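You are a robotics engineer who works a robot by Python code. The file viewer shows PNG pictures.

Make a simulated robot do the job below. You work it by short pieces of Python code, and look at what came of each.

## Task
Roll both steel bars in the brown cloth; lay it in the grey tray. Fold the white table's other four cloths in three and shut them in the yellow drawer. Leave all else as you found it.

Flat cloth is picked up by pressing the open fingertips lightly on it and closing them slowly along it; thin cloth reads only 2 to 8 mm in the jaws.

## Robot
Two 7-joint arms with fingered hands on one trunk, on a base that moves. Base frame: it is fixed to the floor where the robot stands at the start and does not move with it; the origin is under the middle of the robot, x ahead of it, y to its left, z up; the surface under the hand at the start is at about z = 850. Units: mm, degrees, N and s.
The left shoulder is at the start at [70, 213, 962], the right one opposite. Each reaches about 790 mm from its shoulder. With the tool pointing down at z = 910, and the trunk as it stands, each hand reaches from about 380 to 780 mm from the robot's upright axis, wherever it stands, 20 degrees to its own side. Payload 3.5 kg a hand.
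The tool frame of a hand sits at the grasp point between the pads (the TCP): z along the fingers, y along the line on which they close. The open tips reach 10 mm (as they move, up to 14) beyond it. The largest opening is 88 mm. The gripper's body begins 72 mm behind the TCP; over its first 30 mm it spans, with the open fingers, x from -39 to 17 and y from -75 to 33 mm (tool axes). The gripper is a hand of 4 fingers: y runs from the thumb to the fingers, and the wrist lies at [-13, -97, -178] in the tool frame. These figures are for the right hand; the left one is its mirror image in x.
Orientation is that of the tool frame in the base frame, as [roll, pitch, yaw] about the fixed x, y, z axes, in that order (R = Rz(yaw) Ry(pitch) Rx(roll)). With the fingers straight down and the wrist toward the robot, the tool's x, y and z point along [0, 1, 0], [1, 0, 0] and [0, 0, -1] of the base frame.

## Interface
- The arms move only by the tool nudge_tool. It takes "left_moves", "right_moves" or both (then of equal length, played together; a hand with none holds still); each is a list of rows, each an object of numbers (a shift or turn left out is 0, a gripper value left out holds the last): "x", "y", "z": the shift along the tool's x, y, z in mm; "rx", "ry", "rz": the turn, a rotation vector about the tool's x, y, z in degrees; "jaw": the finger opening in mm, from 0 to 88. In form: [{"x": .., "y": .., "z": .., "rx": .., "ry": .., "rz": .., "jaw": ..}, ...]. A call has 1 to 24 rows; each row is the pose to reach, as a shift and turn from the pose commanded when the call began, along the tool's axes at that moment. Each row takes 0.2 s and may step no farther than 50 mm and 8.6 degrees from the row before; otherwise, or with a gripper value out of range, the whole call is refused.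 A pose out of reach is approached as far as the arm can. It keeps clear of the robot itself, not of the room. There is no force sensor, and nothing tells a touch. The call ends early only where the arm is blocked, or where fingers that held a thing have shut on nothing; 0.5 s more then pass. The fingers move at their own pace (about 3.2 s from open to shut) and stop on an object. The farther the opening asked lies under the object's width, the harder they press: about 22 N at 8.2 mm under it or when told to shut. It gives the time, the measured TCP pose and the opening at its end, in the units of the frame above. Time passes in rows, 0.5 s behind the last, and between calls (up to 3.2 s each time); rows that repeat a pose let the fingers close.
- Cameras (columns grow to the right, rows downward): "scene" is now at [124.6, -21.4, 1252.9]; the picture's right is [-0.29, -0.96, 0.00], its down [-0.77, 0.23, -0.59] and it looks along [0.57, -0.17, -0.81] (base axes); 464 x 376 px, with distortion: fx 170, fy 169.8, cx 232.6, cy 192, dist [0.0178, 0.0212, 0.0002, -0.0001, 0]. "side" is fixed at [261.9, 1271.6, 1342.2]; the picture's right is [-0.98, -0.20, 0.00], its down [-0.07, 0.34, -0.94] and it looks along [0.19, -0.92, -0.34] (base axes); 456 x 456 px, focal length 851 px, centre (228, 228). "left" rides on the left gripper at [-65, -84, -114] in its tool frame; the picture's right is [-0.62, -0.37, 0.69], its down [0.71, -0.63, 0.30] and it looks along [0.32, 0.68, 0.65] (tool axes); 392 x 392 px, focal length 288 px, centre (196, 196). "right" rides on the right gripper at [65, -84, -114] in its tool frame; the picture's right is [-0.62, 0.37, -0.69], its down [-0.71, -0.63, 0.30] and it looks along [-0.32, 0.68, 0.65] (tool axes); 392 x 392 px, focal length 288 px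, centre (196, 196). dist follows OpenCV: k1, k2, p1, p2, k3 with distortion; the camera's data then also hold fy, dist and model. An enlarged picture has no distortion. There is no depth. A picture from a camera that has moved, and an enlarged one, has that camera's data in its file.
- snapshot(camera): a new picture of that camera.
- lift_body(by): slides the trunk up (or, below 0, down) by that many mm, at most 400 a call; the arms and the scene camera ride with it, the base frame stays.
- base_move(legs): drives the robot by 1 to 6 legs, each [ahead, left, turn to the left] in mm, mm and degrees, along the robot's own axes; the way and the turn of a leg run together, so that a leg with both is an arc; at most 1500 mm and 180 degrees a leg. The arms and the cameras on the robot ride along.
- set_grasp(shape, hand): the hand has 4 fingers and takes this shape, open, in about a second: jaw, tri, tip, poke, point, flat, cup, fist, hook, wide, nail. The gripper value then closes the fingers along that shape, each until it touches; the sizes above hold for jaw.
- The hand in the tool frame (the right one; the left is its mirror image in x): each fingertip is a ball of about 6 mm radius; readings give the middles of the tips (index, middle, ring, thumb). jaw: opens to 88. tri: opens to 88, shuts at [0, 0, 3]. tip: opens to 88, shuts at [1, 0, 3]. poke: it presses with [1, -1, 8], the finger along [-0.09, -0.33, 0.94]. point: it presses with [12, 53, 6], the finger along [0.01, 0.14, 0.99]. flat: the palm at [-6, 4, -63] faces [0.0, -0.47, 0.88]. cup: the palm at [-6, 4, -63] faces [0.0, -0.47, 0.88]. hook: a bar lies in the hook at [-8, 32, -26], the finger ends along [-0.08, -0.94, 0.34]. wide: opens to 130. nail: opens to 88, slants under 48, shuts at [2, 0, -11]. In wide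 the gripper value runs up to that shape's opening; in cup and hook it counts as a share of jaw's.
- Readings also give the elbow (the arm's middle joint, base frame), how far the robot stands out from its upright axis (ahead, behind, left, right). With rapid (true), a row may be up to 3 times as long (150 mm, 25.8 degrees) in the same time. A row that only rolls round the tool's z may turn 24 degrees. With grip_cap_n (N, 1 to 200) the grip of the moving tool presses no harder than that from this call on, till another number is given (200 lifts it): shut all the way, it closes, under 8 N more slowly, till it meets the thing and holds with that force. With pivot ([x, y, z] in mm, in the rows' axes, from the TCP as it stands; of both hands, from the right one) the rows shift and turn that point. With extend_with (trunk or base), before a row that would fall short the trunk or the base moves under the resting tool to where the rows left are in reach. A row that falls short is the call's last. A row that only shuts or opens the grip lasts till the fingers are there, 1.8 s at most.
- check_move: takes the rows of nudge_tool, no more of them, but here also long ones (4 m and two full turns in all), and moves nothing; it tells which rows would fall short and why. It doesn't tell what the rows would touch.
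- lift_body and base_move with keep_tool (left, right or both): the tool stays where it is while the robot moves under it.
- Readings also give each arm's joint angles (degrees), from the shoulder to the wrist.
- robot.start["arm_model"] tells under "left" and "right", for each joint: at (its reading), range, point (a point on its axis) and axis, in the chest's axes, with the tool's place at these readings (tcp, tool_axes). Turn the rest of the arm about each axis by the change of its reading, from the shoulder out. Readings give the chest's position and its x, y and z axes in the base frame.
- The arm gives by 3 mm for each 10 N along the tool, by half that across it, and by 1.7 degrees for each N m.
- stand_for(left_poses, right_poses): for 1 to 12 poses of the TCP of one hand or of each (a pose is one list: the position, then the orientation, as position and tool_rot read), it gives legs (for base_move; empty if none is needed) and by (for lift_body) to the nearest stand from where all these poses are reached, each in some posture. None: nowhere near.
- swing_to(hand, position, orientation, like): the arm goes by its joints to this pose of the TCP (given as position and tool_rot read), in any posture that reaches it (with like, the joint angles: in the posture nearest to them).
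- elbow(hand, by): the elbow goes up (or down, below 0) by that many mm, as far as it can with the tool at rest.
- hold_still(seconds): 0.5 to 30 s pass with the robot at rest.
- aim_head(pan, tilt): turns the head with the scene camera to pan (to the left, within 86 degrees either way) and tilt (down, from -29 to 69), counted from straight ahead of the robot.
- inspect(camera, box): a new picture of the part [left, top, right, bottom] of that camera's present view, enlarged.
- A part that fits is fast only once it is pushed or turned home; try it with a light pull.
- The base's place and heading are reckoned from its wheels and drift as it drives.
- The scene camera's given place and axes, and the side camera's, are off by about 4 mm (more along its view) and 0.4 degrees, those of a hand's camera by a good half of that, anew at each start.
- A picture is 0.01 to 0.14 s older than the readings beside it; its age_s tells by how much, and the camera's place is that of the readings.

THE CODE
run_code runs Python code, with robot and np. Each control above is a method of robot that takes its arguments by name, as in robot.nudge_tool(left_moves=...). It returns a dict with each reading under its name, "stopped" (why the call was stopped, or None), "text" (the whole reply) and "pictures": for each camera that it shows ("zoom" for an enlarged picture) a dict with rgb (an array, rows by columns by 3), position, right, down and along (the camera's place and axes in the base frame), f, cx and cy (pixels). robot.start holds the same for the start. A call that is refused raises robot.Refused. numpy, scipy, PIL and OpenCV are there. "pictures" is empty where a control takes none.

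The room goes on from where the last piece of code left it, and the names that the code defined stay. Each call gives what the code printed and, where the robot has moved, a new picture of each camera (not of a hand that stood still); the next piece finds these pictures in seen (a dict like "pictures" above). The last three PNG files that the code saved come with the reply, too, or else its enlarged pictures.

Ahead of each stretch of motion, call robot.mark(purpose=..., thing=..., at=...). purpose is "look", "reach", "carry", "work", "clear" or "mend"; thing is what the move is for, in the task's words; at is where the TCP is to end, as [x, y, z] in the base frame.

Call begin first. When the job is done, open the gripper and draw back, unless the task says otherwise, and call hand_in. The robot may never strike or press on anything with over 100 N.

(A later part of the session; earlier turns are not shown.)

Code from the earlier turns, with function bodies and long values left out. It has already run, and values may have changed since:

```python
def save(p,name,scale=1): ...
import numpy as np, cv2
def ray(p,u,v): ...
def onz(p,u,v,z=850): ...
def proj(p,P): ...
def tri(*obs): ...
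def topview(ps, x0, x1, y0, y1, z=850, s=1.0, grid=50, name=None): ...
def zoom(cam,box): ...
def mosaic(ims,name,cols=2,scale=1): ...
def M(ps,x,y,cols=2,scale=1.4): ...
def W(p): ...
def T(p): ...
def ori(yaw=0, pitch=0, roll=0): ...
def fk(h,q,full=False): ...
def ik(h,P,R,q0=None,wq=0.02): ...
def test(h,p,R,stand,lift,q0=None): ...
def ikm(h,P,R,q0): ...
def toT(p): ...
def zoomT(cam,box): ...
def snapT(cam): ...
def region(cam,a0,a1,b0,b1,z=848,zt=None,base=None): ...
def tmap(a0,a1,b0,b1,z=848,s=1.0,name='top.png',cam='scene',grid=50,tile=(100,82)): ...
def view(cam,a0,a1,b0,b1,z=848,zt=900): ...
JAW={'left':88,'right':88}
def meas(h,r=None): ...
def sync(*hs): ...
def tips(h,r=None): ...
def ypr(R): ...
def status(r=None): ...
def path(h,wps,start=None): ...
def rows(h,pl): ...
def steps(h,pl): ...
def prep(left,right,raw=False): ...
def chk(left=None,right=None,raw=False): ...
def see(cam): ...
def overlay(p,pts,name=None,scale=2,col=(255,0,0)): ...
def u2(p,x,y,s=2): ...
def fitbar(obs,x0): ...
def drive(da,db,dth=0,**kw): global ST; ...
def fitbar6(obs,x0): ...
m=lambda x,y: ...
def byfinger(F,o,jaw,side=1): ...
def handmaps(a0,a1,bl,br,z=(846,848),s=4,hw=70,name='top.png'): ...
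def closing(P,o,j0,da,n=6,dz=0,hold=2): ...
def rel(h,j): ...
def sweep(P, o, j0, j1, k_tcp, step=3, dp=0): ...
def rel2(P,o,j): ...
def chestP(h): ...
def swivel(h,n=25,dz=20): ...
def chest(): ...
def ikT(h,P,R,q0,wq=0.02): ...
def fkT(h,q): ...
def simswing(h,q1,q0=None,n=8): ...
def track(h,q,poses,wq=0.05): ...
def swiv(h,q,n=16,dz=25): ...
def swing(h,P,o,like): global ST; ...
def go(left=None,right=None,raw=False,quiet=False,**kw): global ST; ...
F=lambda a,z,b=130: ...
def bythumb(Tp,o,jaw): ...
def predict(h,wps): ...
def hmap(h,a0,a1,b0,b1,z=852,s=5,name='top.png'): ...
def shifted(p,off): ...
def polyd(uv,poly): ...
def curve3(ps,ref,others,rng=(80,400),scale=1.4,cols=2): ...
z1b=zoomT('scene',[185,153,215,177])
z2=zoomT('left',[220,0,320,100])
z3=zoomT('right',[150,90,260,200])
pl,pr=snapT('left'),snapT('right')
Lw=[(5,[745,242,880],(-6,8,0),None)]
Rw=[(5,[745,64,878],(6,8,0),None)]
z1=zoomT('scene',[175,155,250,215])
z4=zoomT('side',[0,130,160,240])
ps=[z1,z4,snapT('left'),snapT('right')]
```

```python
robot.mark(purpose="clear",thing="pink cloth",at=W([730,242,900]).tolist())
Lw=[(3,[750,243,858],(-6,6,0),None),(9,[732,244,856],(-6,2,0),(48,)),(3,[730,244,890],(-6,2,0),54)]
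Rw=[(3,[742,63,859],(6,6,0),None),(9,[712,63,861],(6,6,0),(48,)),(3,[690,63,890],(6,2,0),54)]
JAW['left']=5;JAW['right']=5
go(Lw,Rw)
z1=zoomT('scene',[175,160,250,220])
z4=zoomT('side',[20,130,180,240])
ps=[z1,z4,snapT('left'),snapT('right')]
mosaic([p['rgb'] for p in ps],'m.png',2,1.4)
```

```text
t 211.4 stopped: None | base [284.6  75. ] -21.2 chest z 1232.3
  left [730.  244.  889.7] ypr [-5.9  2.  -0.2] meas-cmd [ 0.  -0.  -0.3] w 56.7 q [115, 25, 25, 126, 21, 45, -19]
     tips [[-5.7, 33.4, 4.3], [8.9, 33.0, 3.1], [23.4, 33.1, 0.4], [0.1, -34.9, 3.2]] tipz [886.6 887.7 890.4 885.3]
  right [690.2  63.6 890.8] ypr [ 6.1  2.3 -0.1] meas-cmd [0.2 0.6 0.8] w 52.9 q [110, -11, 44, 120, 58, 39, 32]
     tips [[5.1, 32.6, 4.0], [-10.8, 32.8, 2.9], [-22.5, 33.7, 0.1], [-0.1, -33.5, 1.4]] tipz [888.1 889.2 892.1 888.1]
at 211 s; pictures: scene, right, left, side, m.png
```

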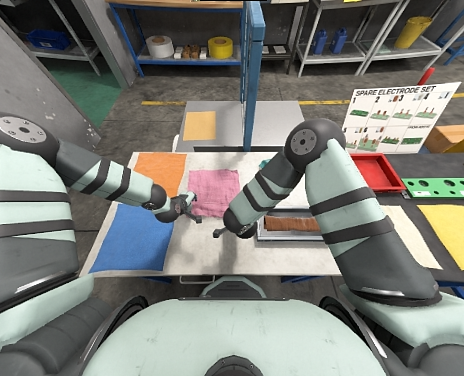

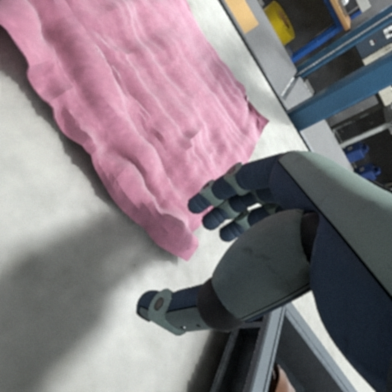

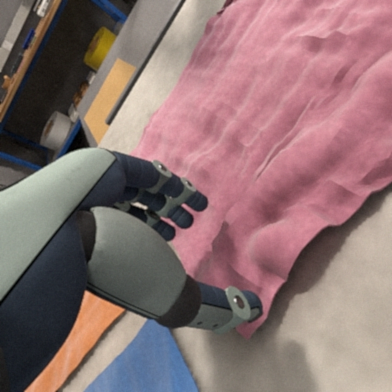

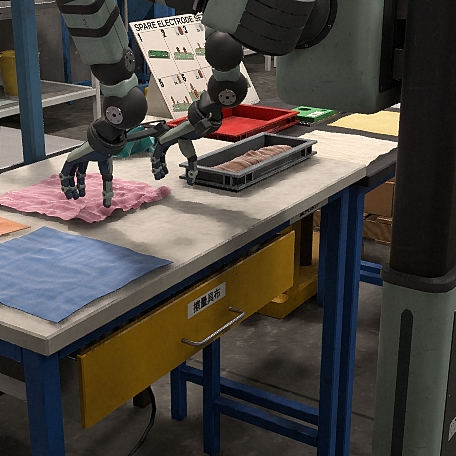

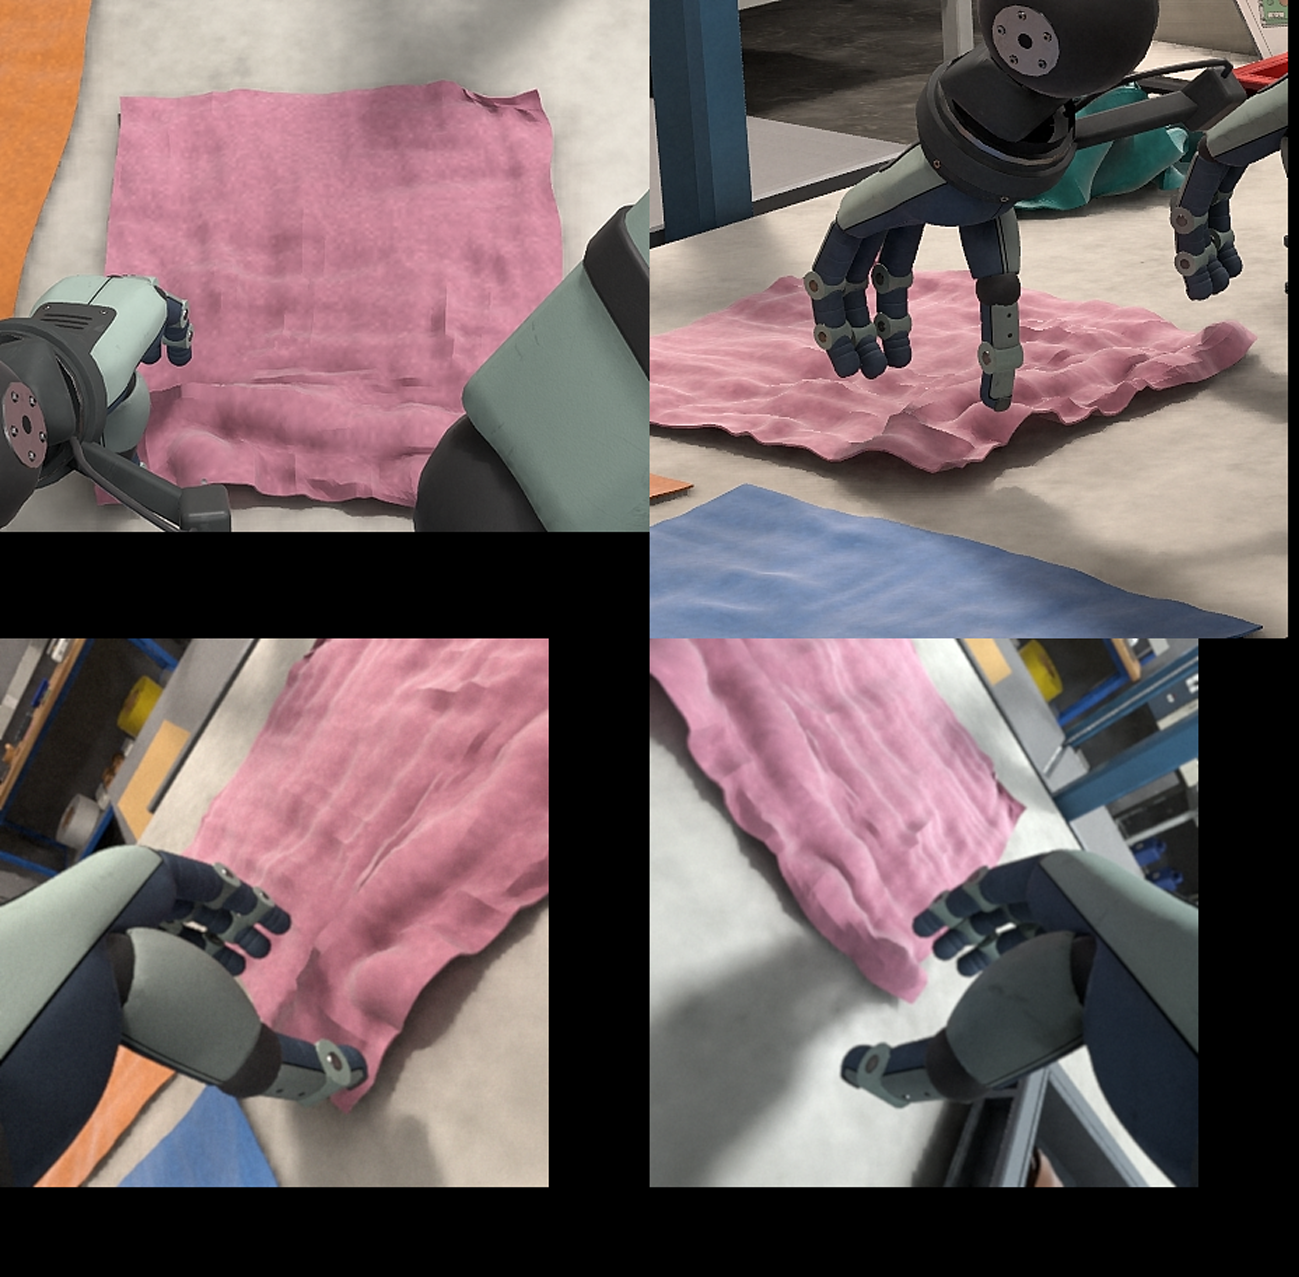

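```python
robot.mark(purpose="reach",thing="teal cloth",at=W([880,-30,975]).tolist())
Lw=[(2,[745,240,945],(-8,2,0),50),(5,[860,135,985],(-15,5,0),40)]
Rw=[(2,[710,55,945],(8,2,0),50),(5,[860,-105,985],(15,5,0),40)]
go(Lw,Rw,quiet=True)
drive(18,-160,0)
status()
z1=view('scene',880,1080,-290,-10)
z4=view('side',900,1060,-260,-40)
ps=[z1,z4,snapT('left'),snapT('right')]
mosaic([p['rgb'] for p in ps],'m.png',2,1.4)
tmap(650,1100,-350,350,z=848,s=1.6,name='top.png')
```

```text
Traceback (most recent call last):
  File "code89", line 4, in <module>
    go(Lw,Rw,quiet=True)
    ~~^^^^^^^^^^^^^^^^^^
  File "code48", line 13, in go
    if not kw.get('rapid'): assert s[0]<=49.9 and s[1]<=8.55,(h,s)
                                   ^^^^^^^^^^^^^^^^^^^^^^^^^
AssertionError: ('right', (np.float64(64.29602875898104), np.float64(1.5230075772987692)))
at 211 s; pictures: none, as the robot has not moved
```

```python
robot.mark(purpose="reach",thing="teal cloth",at=W([880,-30,975]).tolist())
Lw=[(2,[745,240,945],(-8,2,0),50),(7,[860,135,985],(-15,5,0),40)]
Rw=[(2,[710,55,945],(8,2,0),50),(7,[860,-105,985],(15,5,0),40)]
go(Lw,Rw,quiet=True)
drive(18,-160,0)
status()
z1=view('scene',880,1080,-290,-10)
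z4=view('side',900,1060,-260,-40)
ps=[z1,z4,snapT('left'),snapT('right')]
mosaic([p['rgb'] for p in ps],'m.png',2,1.4)
tmap(650,1100,-350,350,z=848,s=1.6,name='top.png')
```

```text
t 216.5 stopped: None | base [298.1 -87.1] -21.5 chest z 1232.4
  left [878.7 -25.6 984.8] ypr [-14.7   5.1  -0.1] meas-cmd [0. 0. 0.] w 38.6 q [121, 11, 37, 100, 26, 17, -19]
     tips [[-5.5, 26.4, 2.9], [9.7, 25.8, 4.4], [24.0, 28.1, -0.3], [0.6, -25.6, 3.4]] tipz [984.3 982.7 987.6 979.1]
  right [ 879.  -265.1  984.8] ypr [14.8  5.   0.1] meas-cmd [0. 0. 0.] w 39.1 q [123, 32, 32, 105, 20, 16, -38]
     tips [[5.2, 25.0, 2.9], [-9.2, 26.3, 2.6], [-22.9, 26.5, -0.4], [0.4, -27.9, 3.1]] tipz [984.1 984.5 987.5 979.3]
t 216.5 stopped: None | base [298.1 -87.1] -21.5 chest z 1232.4
  left [878.7 -25.6 984.8] ypr [-14.7   5.1  -0.1] meas-cmd [0. 0. 0.] w 38.6 q [121, 11, 37, 100, 26, 17, -19]
     tips [[-5.5, 26.4, 2.9], [9.7, 25.8, 4.4], [24.0, 28.1, -0.3], [0.6, -25.6, 3.4]] tipz [984.3 982.7 987.6 979.1]
  right [ 879.  -265.1  984.8] ypr [14.8  5.   0.1] meas-cmd [0. 0. 0.] w 39.1 q [123, 32, 32, 105, 20, 16, -38]
     tips [[5.2, 25.0, 2.9], [-9.2, 26.3, 2.6], [-22.9, 26.5, -0.4], [0.4, -27.9, 3.1]] tipz [984.1 984.5 987.5 979.3]
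at 216 s; pictures: scene, right, left, side, m.png, top.png
```

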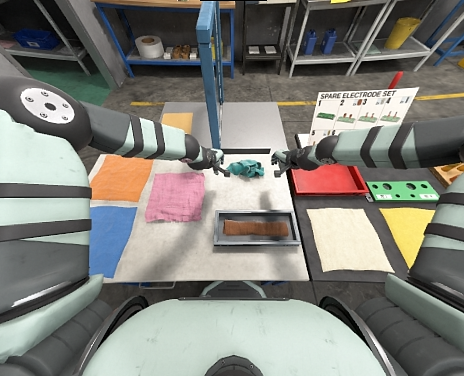

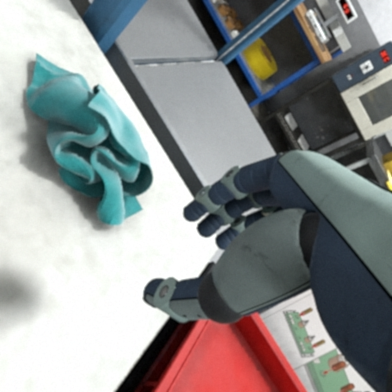

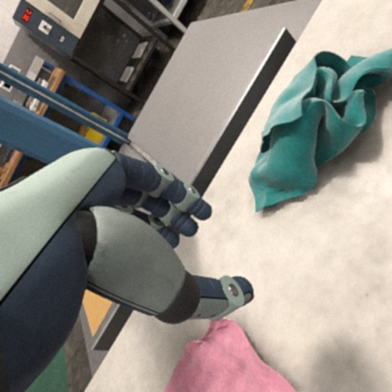

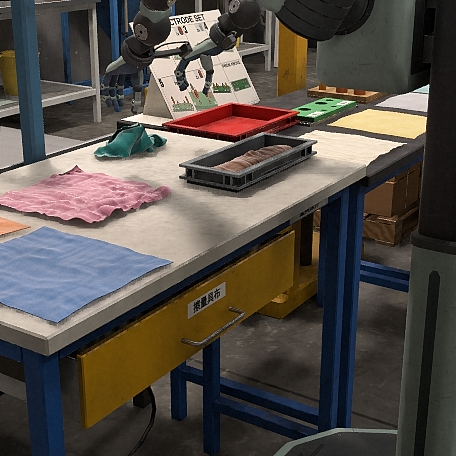

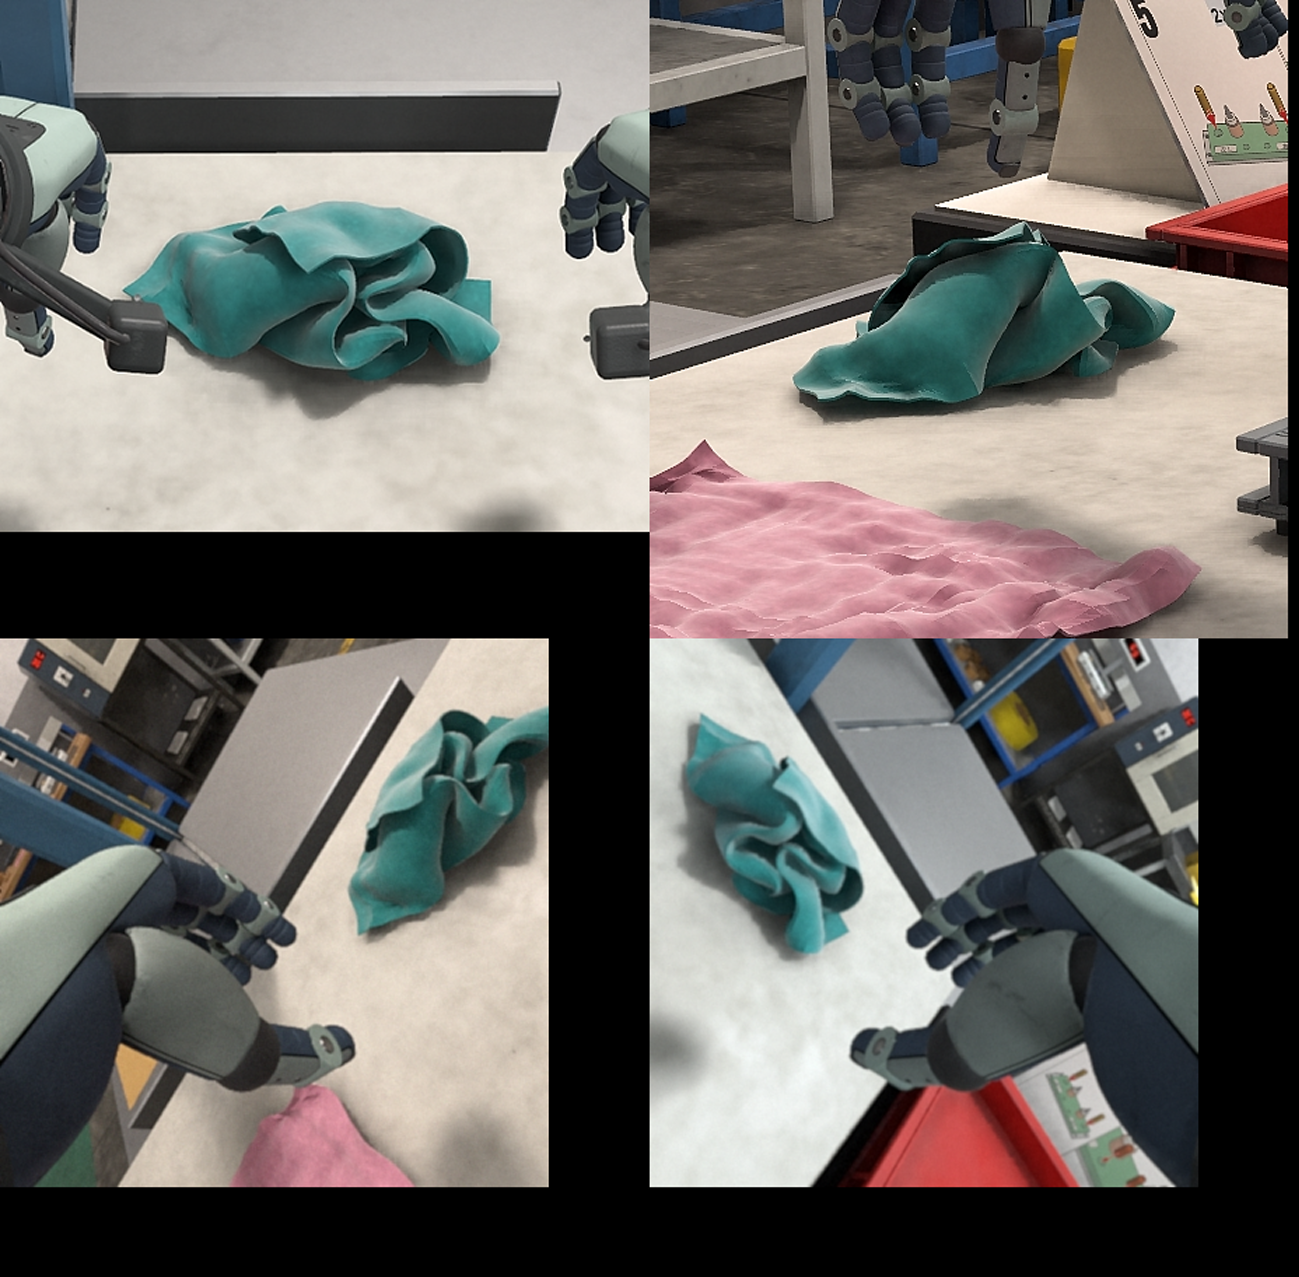

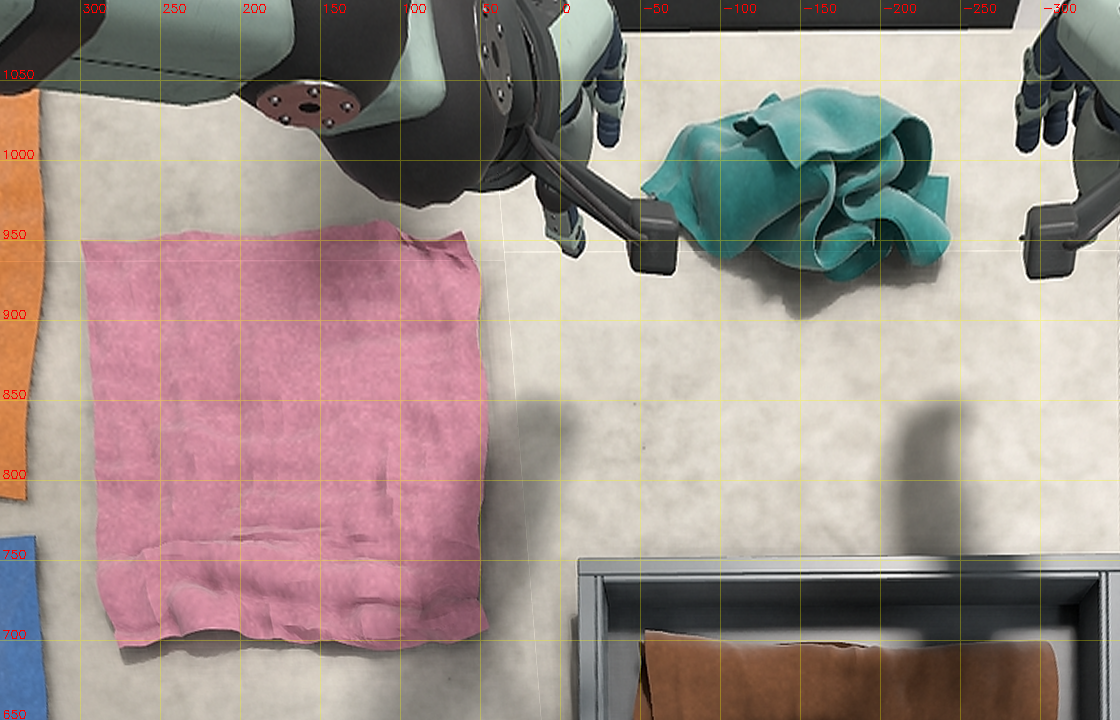

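```python
z1=view('scene',915,1045,-255,-45,848,890)
z2=zoomT('left',[240,35,392,220])
z3=zoomT('right',[5,45,175,235])
z4=zoomT('side',[88,110,172,175])
ps=[z1,z4,z2,z3]
mosaic([p['rgb'] for p in ps],'m.png',2,1.4)
from PIL import Image
Image.fromarray(z1['rgb']).resize((464*3,380*3),Image.LANCZOS).save('a.png')
Image.fromarray(z3['rgb']).resize((392*3,392*3),Image.LANCZOS).save('b.png')
```

```text
at 216 s; pictures: m.png, a.png, b.png
```

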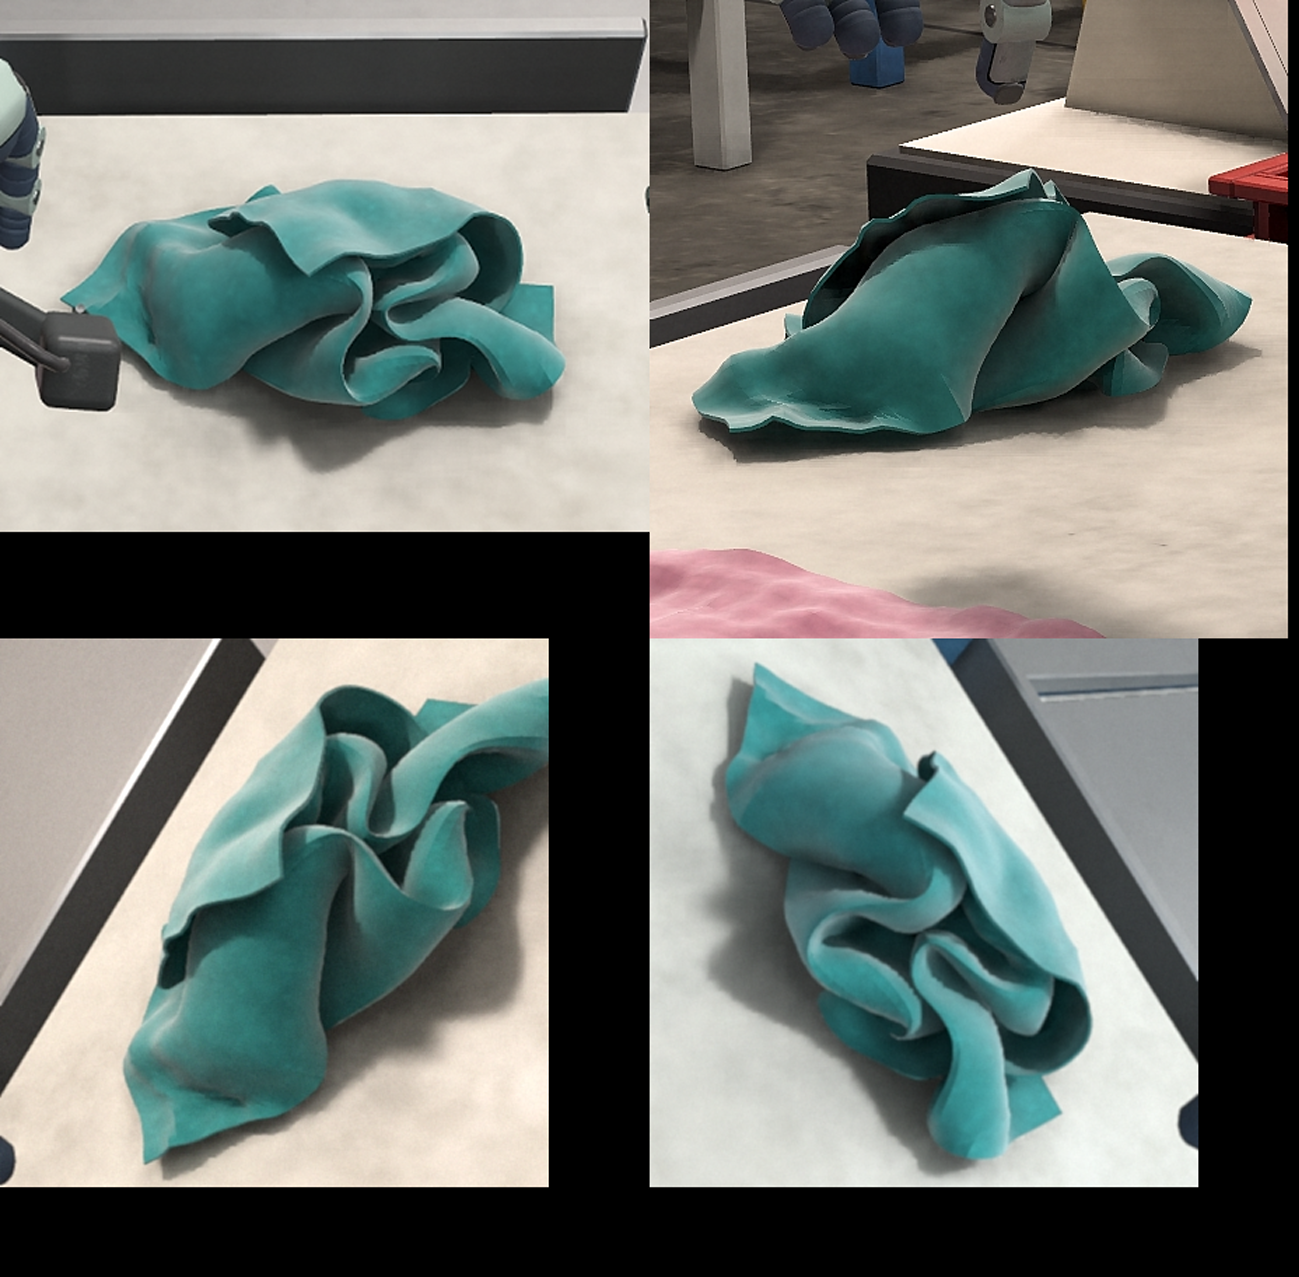

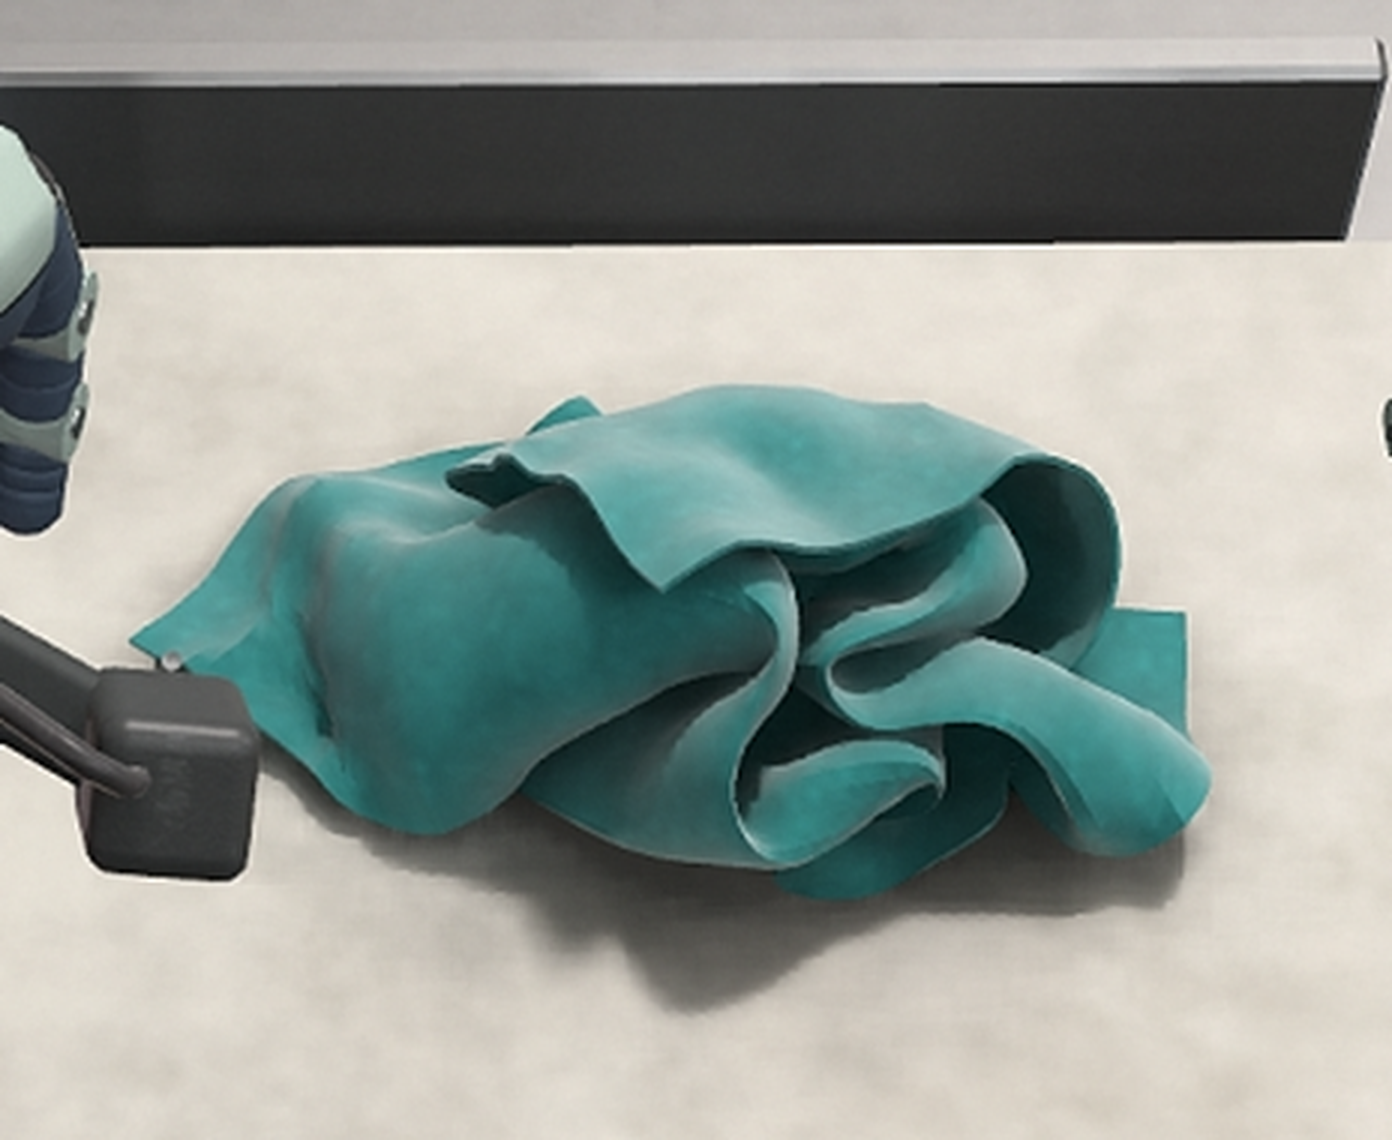

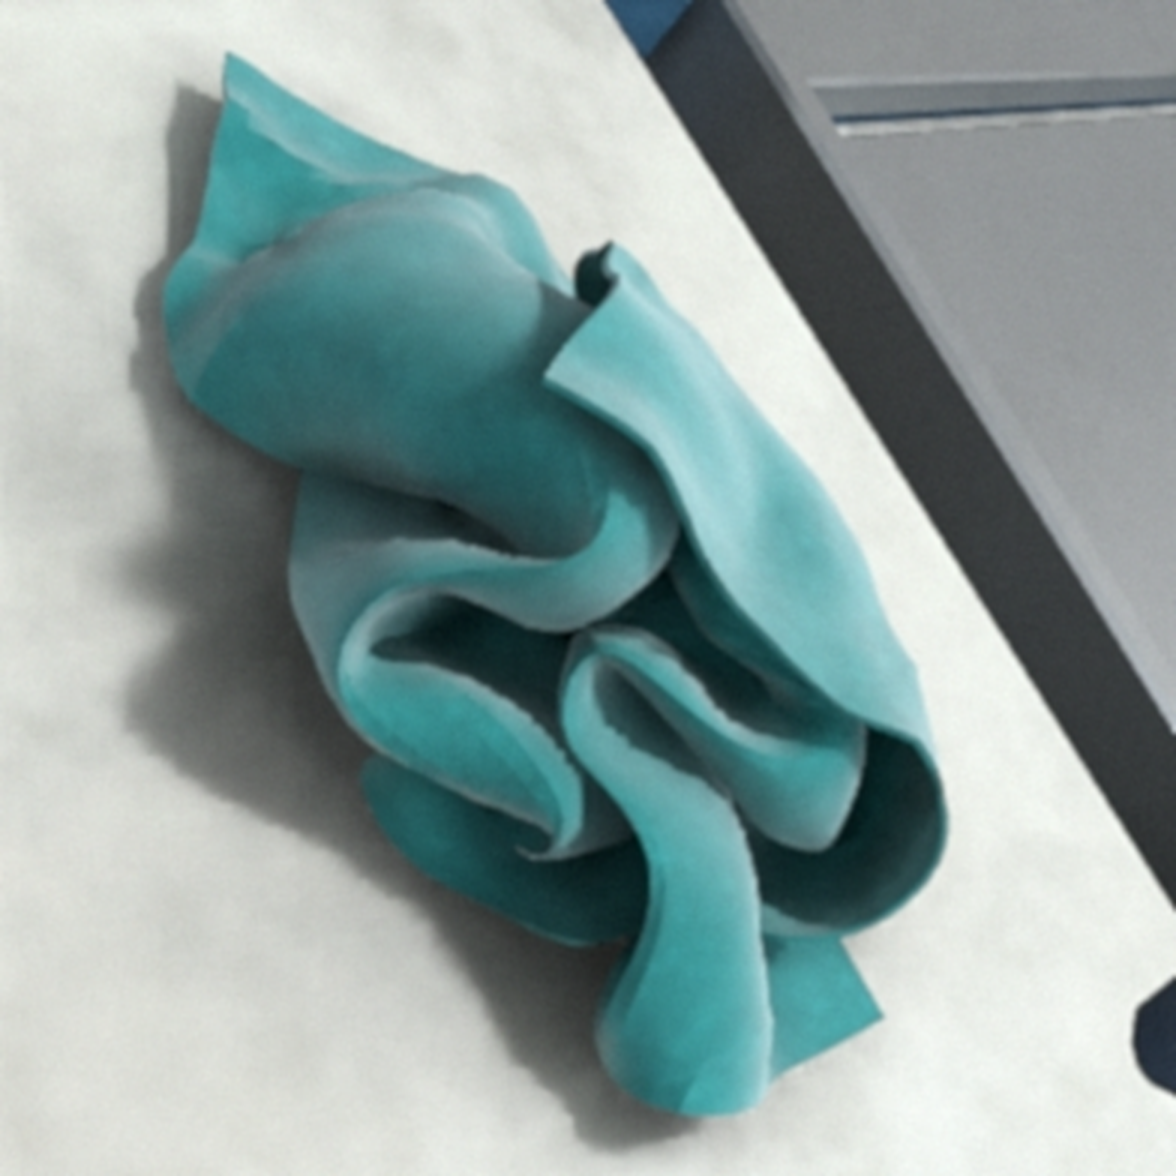

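```python
def T3(nm,*xy):
    print(nm,tri(*[M(ps,x,y) for x,y in xy]))
T3('T2 hands',(281,878),(905,814))
T3('T2 all',(281,878),(905,814),(308,273))
T3('T1 hands',(145,1163),(756,662))
T3('T1 all',(145,1163),(756,662),(60,298))
T3('T4 hands',(427,700),(1061,1112))
T3('T4 all',(427,700),(1061,1112),(553,286))
T3('hemL1',(195,912),(938,775),(268,224))
T3('hemL2',(163,928),(935,752),(233,211))
T3('hemR1',(284,830),(955,848),(348,254))
T3('hemR2',(320,708),(1078,982),(476,212))
T3('lobe',(565,368),(975,1158),(1251,297))
T3('tip',(440,362),(895,1036),(470,808))
T3('frontcurl',(365,407),(820,1000),(455,928))
```

```text
T2 hands (array([ 962.1, -140.5,  898.7]), [1.0, 1.0])
T2 all (array([ 958.3, -141.5,  899.2]), [2.3, 3.3, 5.0])
T1 hands (array([1004.4,  -42.3,  833.3]), [1.3, 1.3])
T1 all (array([996.5, -46.5, 838.5]), [3.8, 3.6, 5.6])
T4 hands (array([1016.5, -248.6,  828. ]), [0.1, 0.1])
T4 all (array([1012.6, -248. ,  828.3]), [2.9, 2.7, 5.4])
hemL1 (array([ 988.2, -127.2,  892.6]), [3.6, 3.0, 5.7])
hemL2 (array([ 996.1, -116.9,  891.6]), [4.0, 2.3, 5.7])
hemR1 (array([ 967. , -155.9,  900.3]), [2.6, 3.7, 5.6])
hemR2 (array([1003.2, -208.4,  882.1]), [2.3, 3.5, 5.1])
lobe (array([ 942.3, -241.1,  860.3]), [2.5, 0.9, 2.0])
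tip (array([ 950.5, -194.3,  852.4]), [2.5, 1.1, 2.7])
frontcurl (array([ 952. , -168. ,  823.1]), [3.3, 1.7, 1.6])
at 216 s; pictures: none, as the robot has not moved
```

```python
for nm,xy in (('left',(427,700)),('right',(1061,1112)),('scene',(553,286))):
    p,u,v=M(ps,*xy); print('T4',nm,np.round(onz(p,u,v,851),1), np.round(p['position'],0))
for nm,xy in (('left',(145,1163)),('right',(756,662)),('scene',(60,298)),('side',(728,432)),('side2',(695,412))):
    p,u,v=M(ps,*xy); print('T1',nm,[np.round(onz(p,u,v,z),1) for z in (852,860)])
for nm,xy in (('left',(281,878)),('right',(905,814)),('scene',(308,273)),('side',(1032,170)),('side2',(1052,182))):
    p,u,v=M(ps,*xy); print('T2',nm,[np.round(onz(p,u,v,z),1) for z in (900,910,920)])
```

```text
T4 left [ 995.2 -232.5  851. ] [ 772.  -64. 1091.]
T4 right [ 995.  -246.6  851. ] [ 772. -226. 1090.]
T4 scene [ 986.5 -242.3  851. ] [ 428.  -88. 1518.]
T1 left [array([986. , -43.9, 852. ]), array([978.8, -44.6, 860. ])]
T1 right [array([989.1, -55.1, 852. ]), array([981.8, -60.9, 860. ])]
T1 scene [array([979.3, -50.4, 852. ]), array([972.6, -50.9, 860. ])]
T1 side [array([996.1, -61.9, 852. ]), array([976.2, -40. , 860. ])]
T1 side2 [array([1018.7,  -73.1,  852. ]), array([998.4, -51.1, 860. ])]
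T2 left [array([ 959.5, -139.7,  900. ]), array([ 949.7, -135.7,  910. ]), array([ 939.9, -131.7,  920. ])]
T2 right [array([ 962.2, -140.8,  900. ]), array([ 952.2, -145.3,  910. ]), array([ 942.2, -149.8,  920. ])]
T2 scene [array([ 951.4, -142.8,  900. ]), array([ 942.9, -141.9,  910. ]), array([ 934.5, -141. ,  920. ])]
T2 side [array([ 999.5, -206.4,  900. ]), array([ 971.8, -172.8,  910. ]), array([ 944.2, -139.2,  920. ])]
T2 side2 [array([ 984.5, -197.3,  900. ]), array([ 957.2, -163.9,  910. ]), array([ 929.9, -130.5,  920. ])]
at 216 s; pictures: none, as the robot has not moved
```

```python
ps2=[shifted(ps[0],np.array([8,3,0.])),ps[1],shifted(ps[2],np.array([0,-7,0.])),shifted(ps[3],np.array([0,7,0.]))]
def T3(nm,*xy):
    print(nm,tri(*[M(ps2,x,y) for x,y in xy]))
T3('T2 all',(281,878),(905,814),(308,273),(1032,170))
T3('T1 all',(145,1163),(756,662),(60,298),(728,432))
T3('T4 all',(427,700),(1061,1112),(553,286))
T3('hemL1',(195,912),(938,775),(268,224))
T3('hemL2',(163,928),(935,752),(233,211))
T3('hemR1',(284,830),(955,848),(348,254))
T3('hemR2',(320,708),(1078,982),(476,212))
T3('lobe',(565,368),(975,1158),(1251,297))
T3('tip',(440,362),(895,1036),(470,808))
T3('frontcurl',(365,407),(820,1000),(455,928))
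T3('foldtop',(365,275),(950,880),(330,830))
z5=zoomT('side',[115,115,150,145]); z6=zoomT('right',[70,75,125,130]); z7=zoomT('left',[275,85,335,145]); z8=view('scene',935,975,-170,-110,900,920)
mosaic([p['rgb'] for p in (z8,z5,z7,z6)],'m.png',2,1.4)
```

```text
T2 all (array([ 944. , -139.9,  918.1]), [1.7, 1.9, 1.7, 1.8])
T1 all (array([984.8, -49.8, 855.5]), [1.9, 1.3, 2.2, 1.0])
T4 all (array([ 995.1, -239.5,  850.7]), [0.2, 0.1, 0.3])
hemL1 (array([ 976.2, -126.5,  907.1]), [1.0, 0.4, 1.2])
hemL2 (array([ 984.3, -116.7,  905.5]), [3.1, 1.5, 3.9])
hemR1 (array([ 954.6, -153.6,  915.8]), [1.2, 1.0, 0.7])
hemR2 (array([ 988.5, -203. ,  898.9]), [1.4, 0.6, 0.9])
lobe (array([ 941.8, -235.9,  863.5]), [2.4, 1.7, 1.5])
tip (array([ 936.2, -189. ,  874.6]), [2.0, 2.5, 0.5])
frontcurl (array([ 937.5, -164.6,  847.5]), [1.1, 0.6, 0.5])
foldtop (array([ 950.2, -160.1,  908.7]), [1.1, 2.9, 3.6])
at 216 s; pictures: m.png
```

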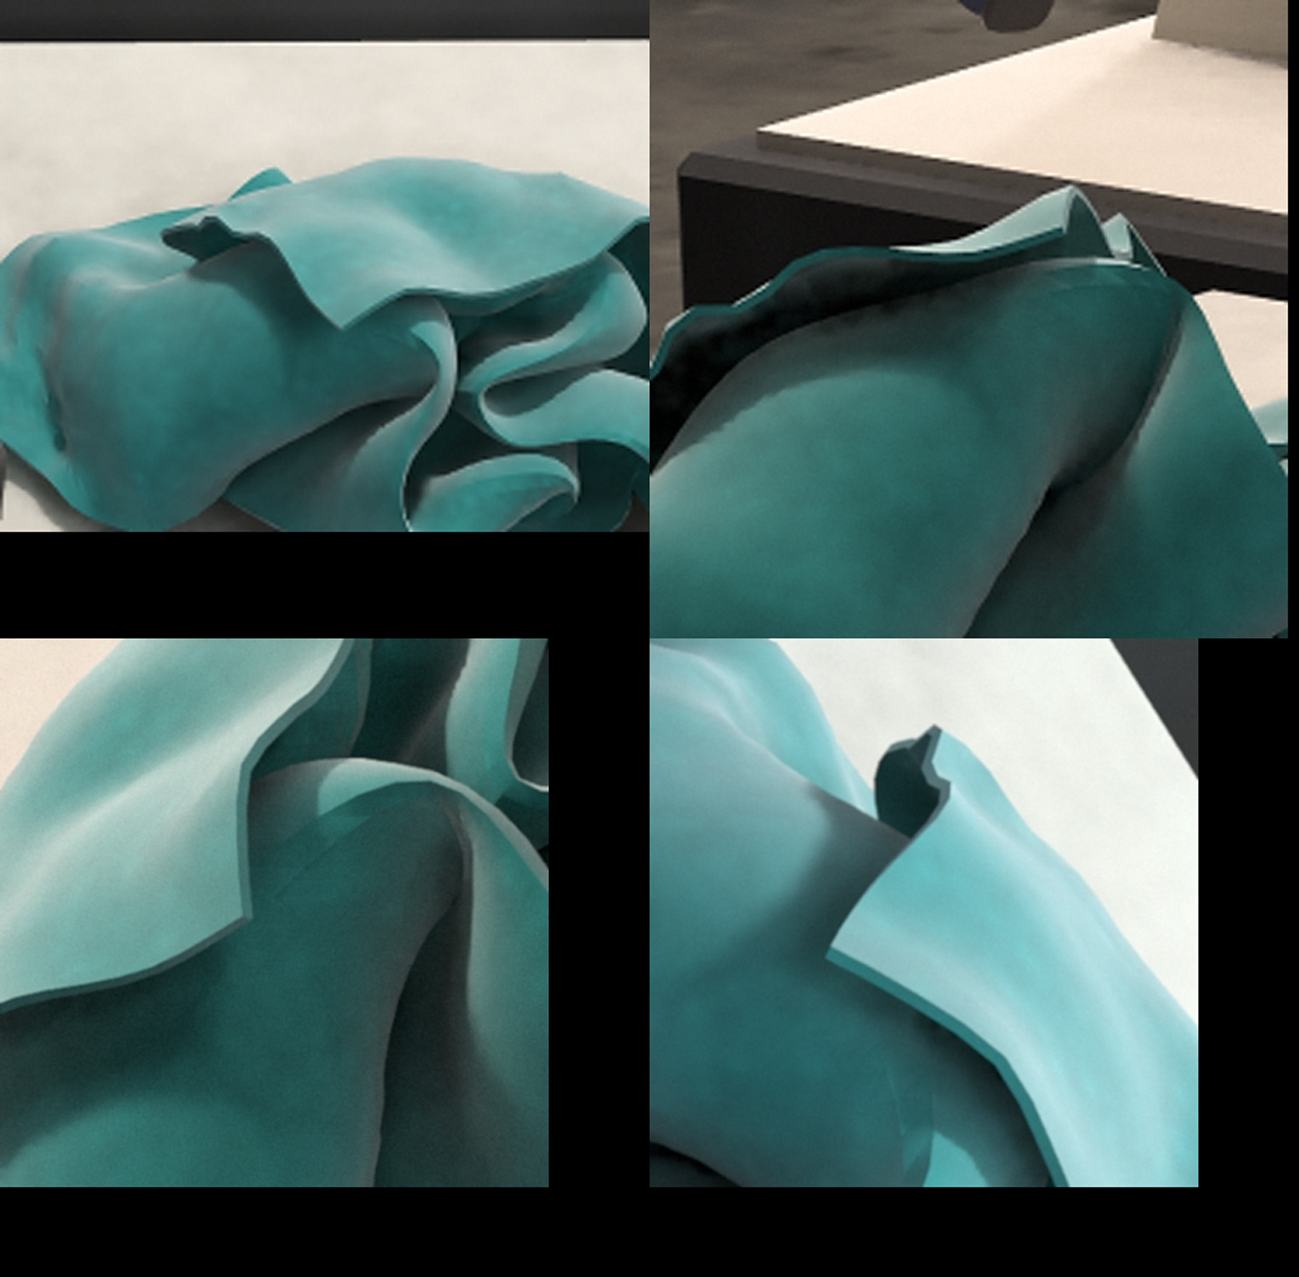

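```python
robot.mark(purpose="reach",thing="teal cloth",at=W([980,-58,857]).tolist())
Lw=[(6,[978,-55,900],(-10,1,0),54)]
predict('left',Lw)
go(Lw,None)
hmap('left',930,1040,-120,-10,z=854,s=7,name='top.png')
ps=[view('scene',935,1035,-130,-10,848,900),view('side',940,1030,-100,-20,848,900),snapT('left'),snapT('right')]
mosaic([p['rgb'] for p in ps],'m.png',2,1.4)
```

```text
left end q [ 96.  -6.  33.  51.  25.  -4. -23.] maxerr 0.0 max q6 14
t 218.7 stopped: None | base [298.1 -87.1] -21.5 chest z 1232.5
  left [978.4 -54.4 899.7] ypr [-10.    1.1  -0.2] meas-cmd [ 0.4  0.6 -0.3] w 54.4 q [97, -5, 33, 52, 24, -3, -23]
     tips [[-4.2, 32.4, 3.0], [9.0, 32.8, 4.3], [23.9, 33.6, -0.8], [-0.3, -32.7, 2.8]] tipz [897.3 896.  901.1 896.3]
  right [ 879.1 -264.5  985. ] ypr [14.8  5.   0.1] meas-cmd [0.1 0.6 0.2] w 39.1 q [124, 32, 32, 105, 20, 16, -38]
     tips [[5.2, 25.0, 2.9], [-9.2, 26.3, 2.6], [-22.9, 26.5, -0.4], [0.4, -27.9, 3.1]] tipz [984.3 984.7 987.7 979.5]
at 219 s; pictures: scene, left, side, top.png, m.png
```

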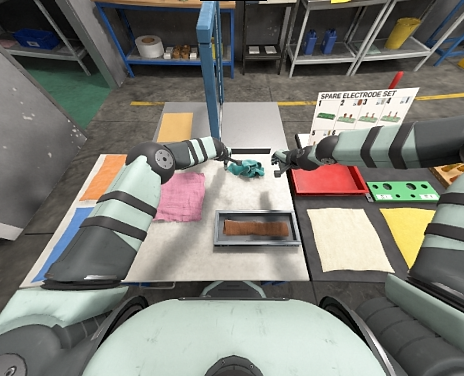

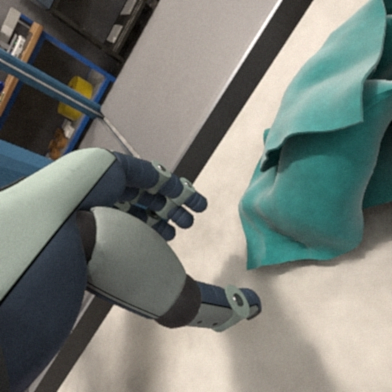

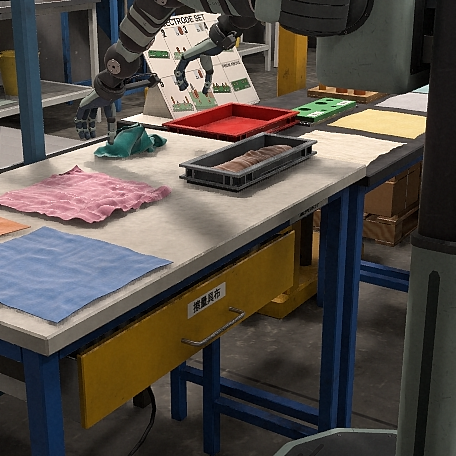

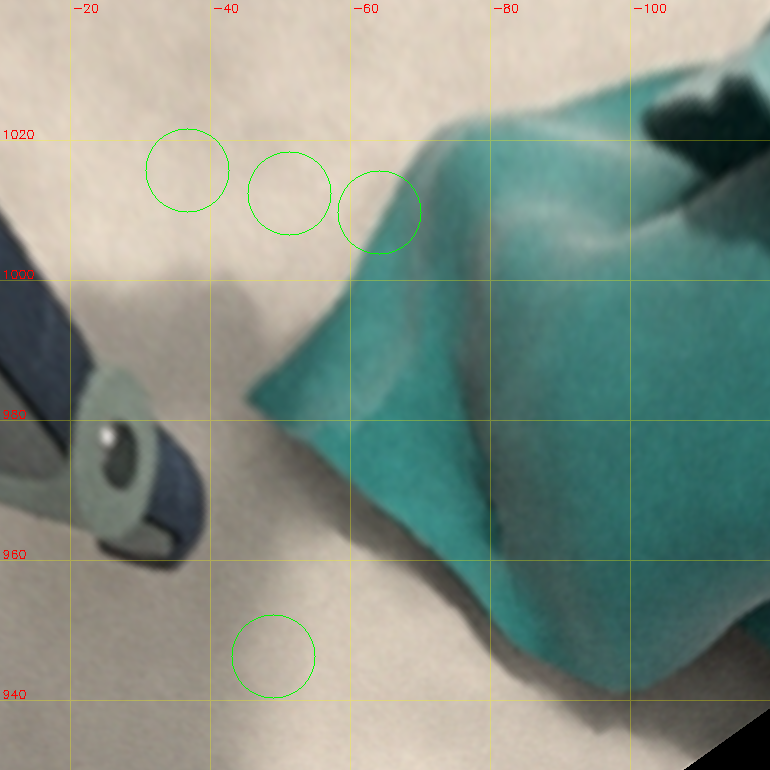

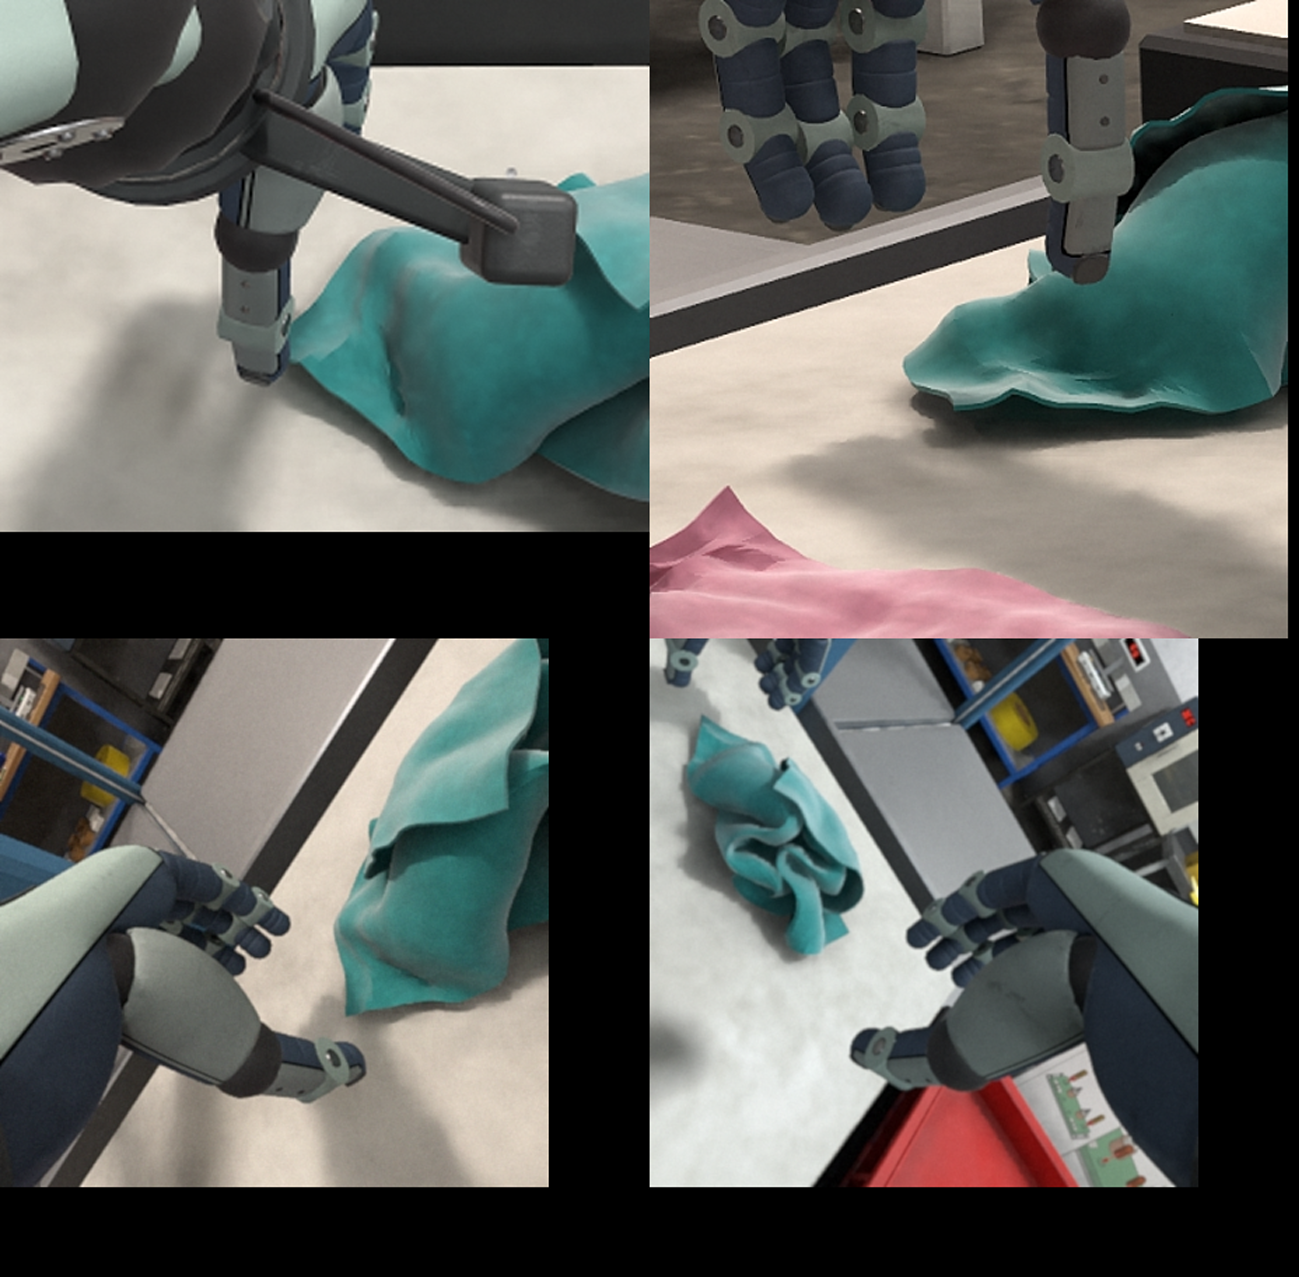

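```python
o=(-6,0.5,0)
Lw=[(3,[982,-65,857],o,54),(10,[982,-65,857.5],o,(0,)),(2,None,None,0)]
go(Lw,None,grip_cap_n=14)
ps=[view('scene',935,1035,-130,-10,848,900),view('side',940,1030,-100,-20,848,900),snapT('left'),zoomT('left',[150,170,290,310])]
mosaic([p['rgb'] for p in ps],'m.png',2,1.4)
```

```text
t 223.2 stopped: None | base [298.2 -87. ] -21.5 chest z 1232.5
  left [982.  -64.4 858.3] ypr [-5.9  0.5 -0.2] meas-cmd [-0.   0.6  0.8] w 6.7 q [87, -11, 31, 37, 26, -6, -21]
     tips [[-4.1, 11.0, 3.6], [8.2, 6.1, 0.4], [23.5, 5.7, 0.6], [-1.2, -1.4, -1.2]] tipz [854.8 857.9 857.7 859.5]
  right [ 878.6 -264.4  985. ] ypr [14.8  5.   0.1] meas-cmd [-0.4  0.7  0.2] w 39.1 q [123, 32, 32, 105, 20, 16, -38]
     tips [[5.2, 25.0, 2.9], [-9.2, 26.3, 2.6], [-22.9, 26.5, -0.4], [0.4, -27.9, 3.1]] tipz [984.3 984.7 987.7 979.5]
at 223 s; pictures: scene, left, side, m.png
```

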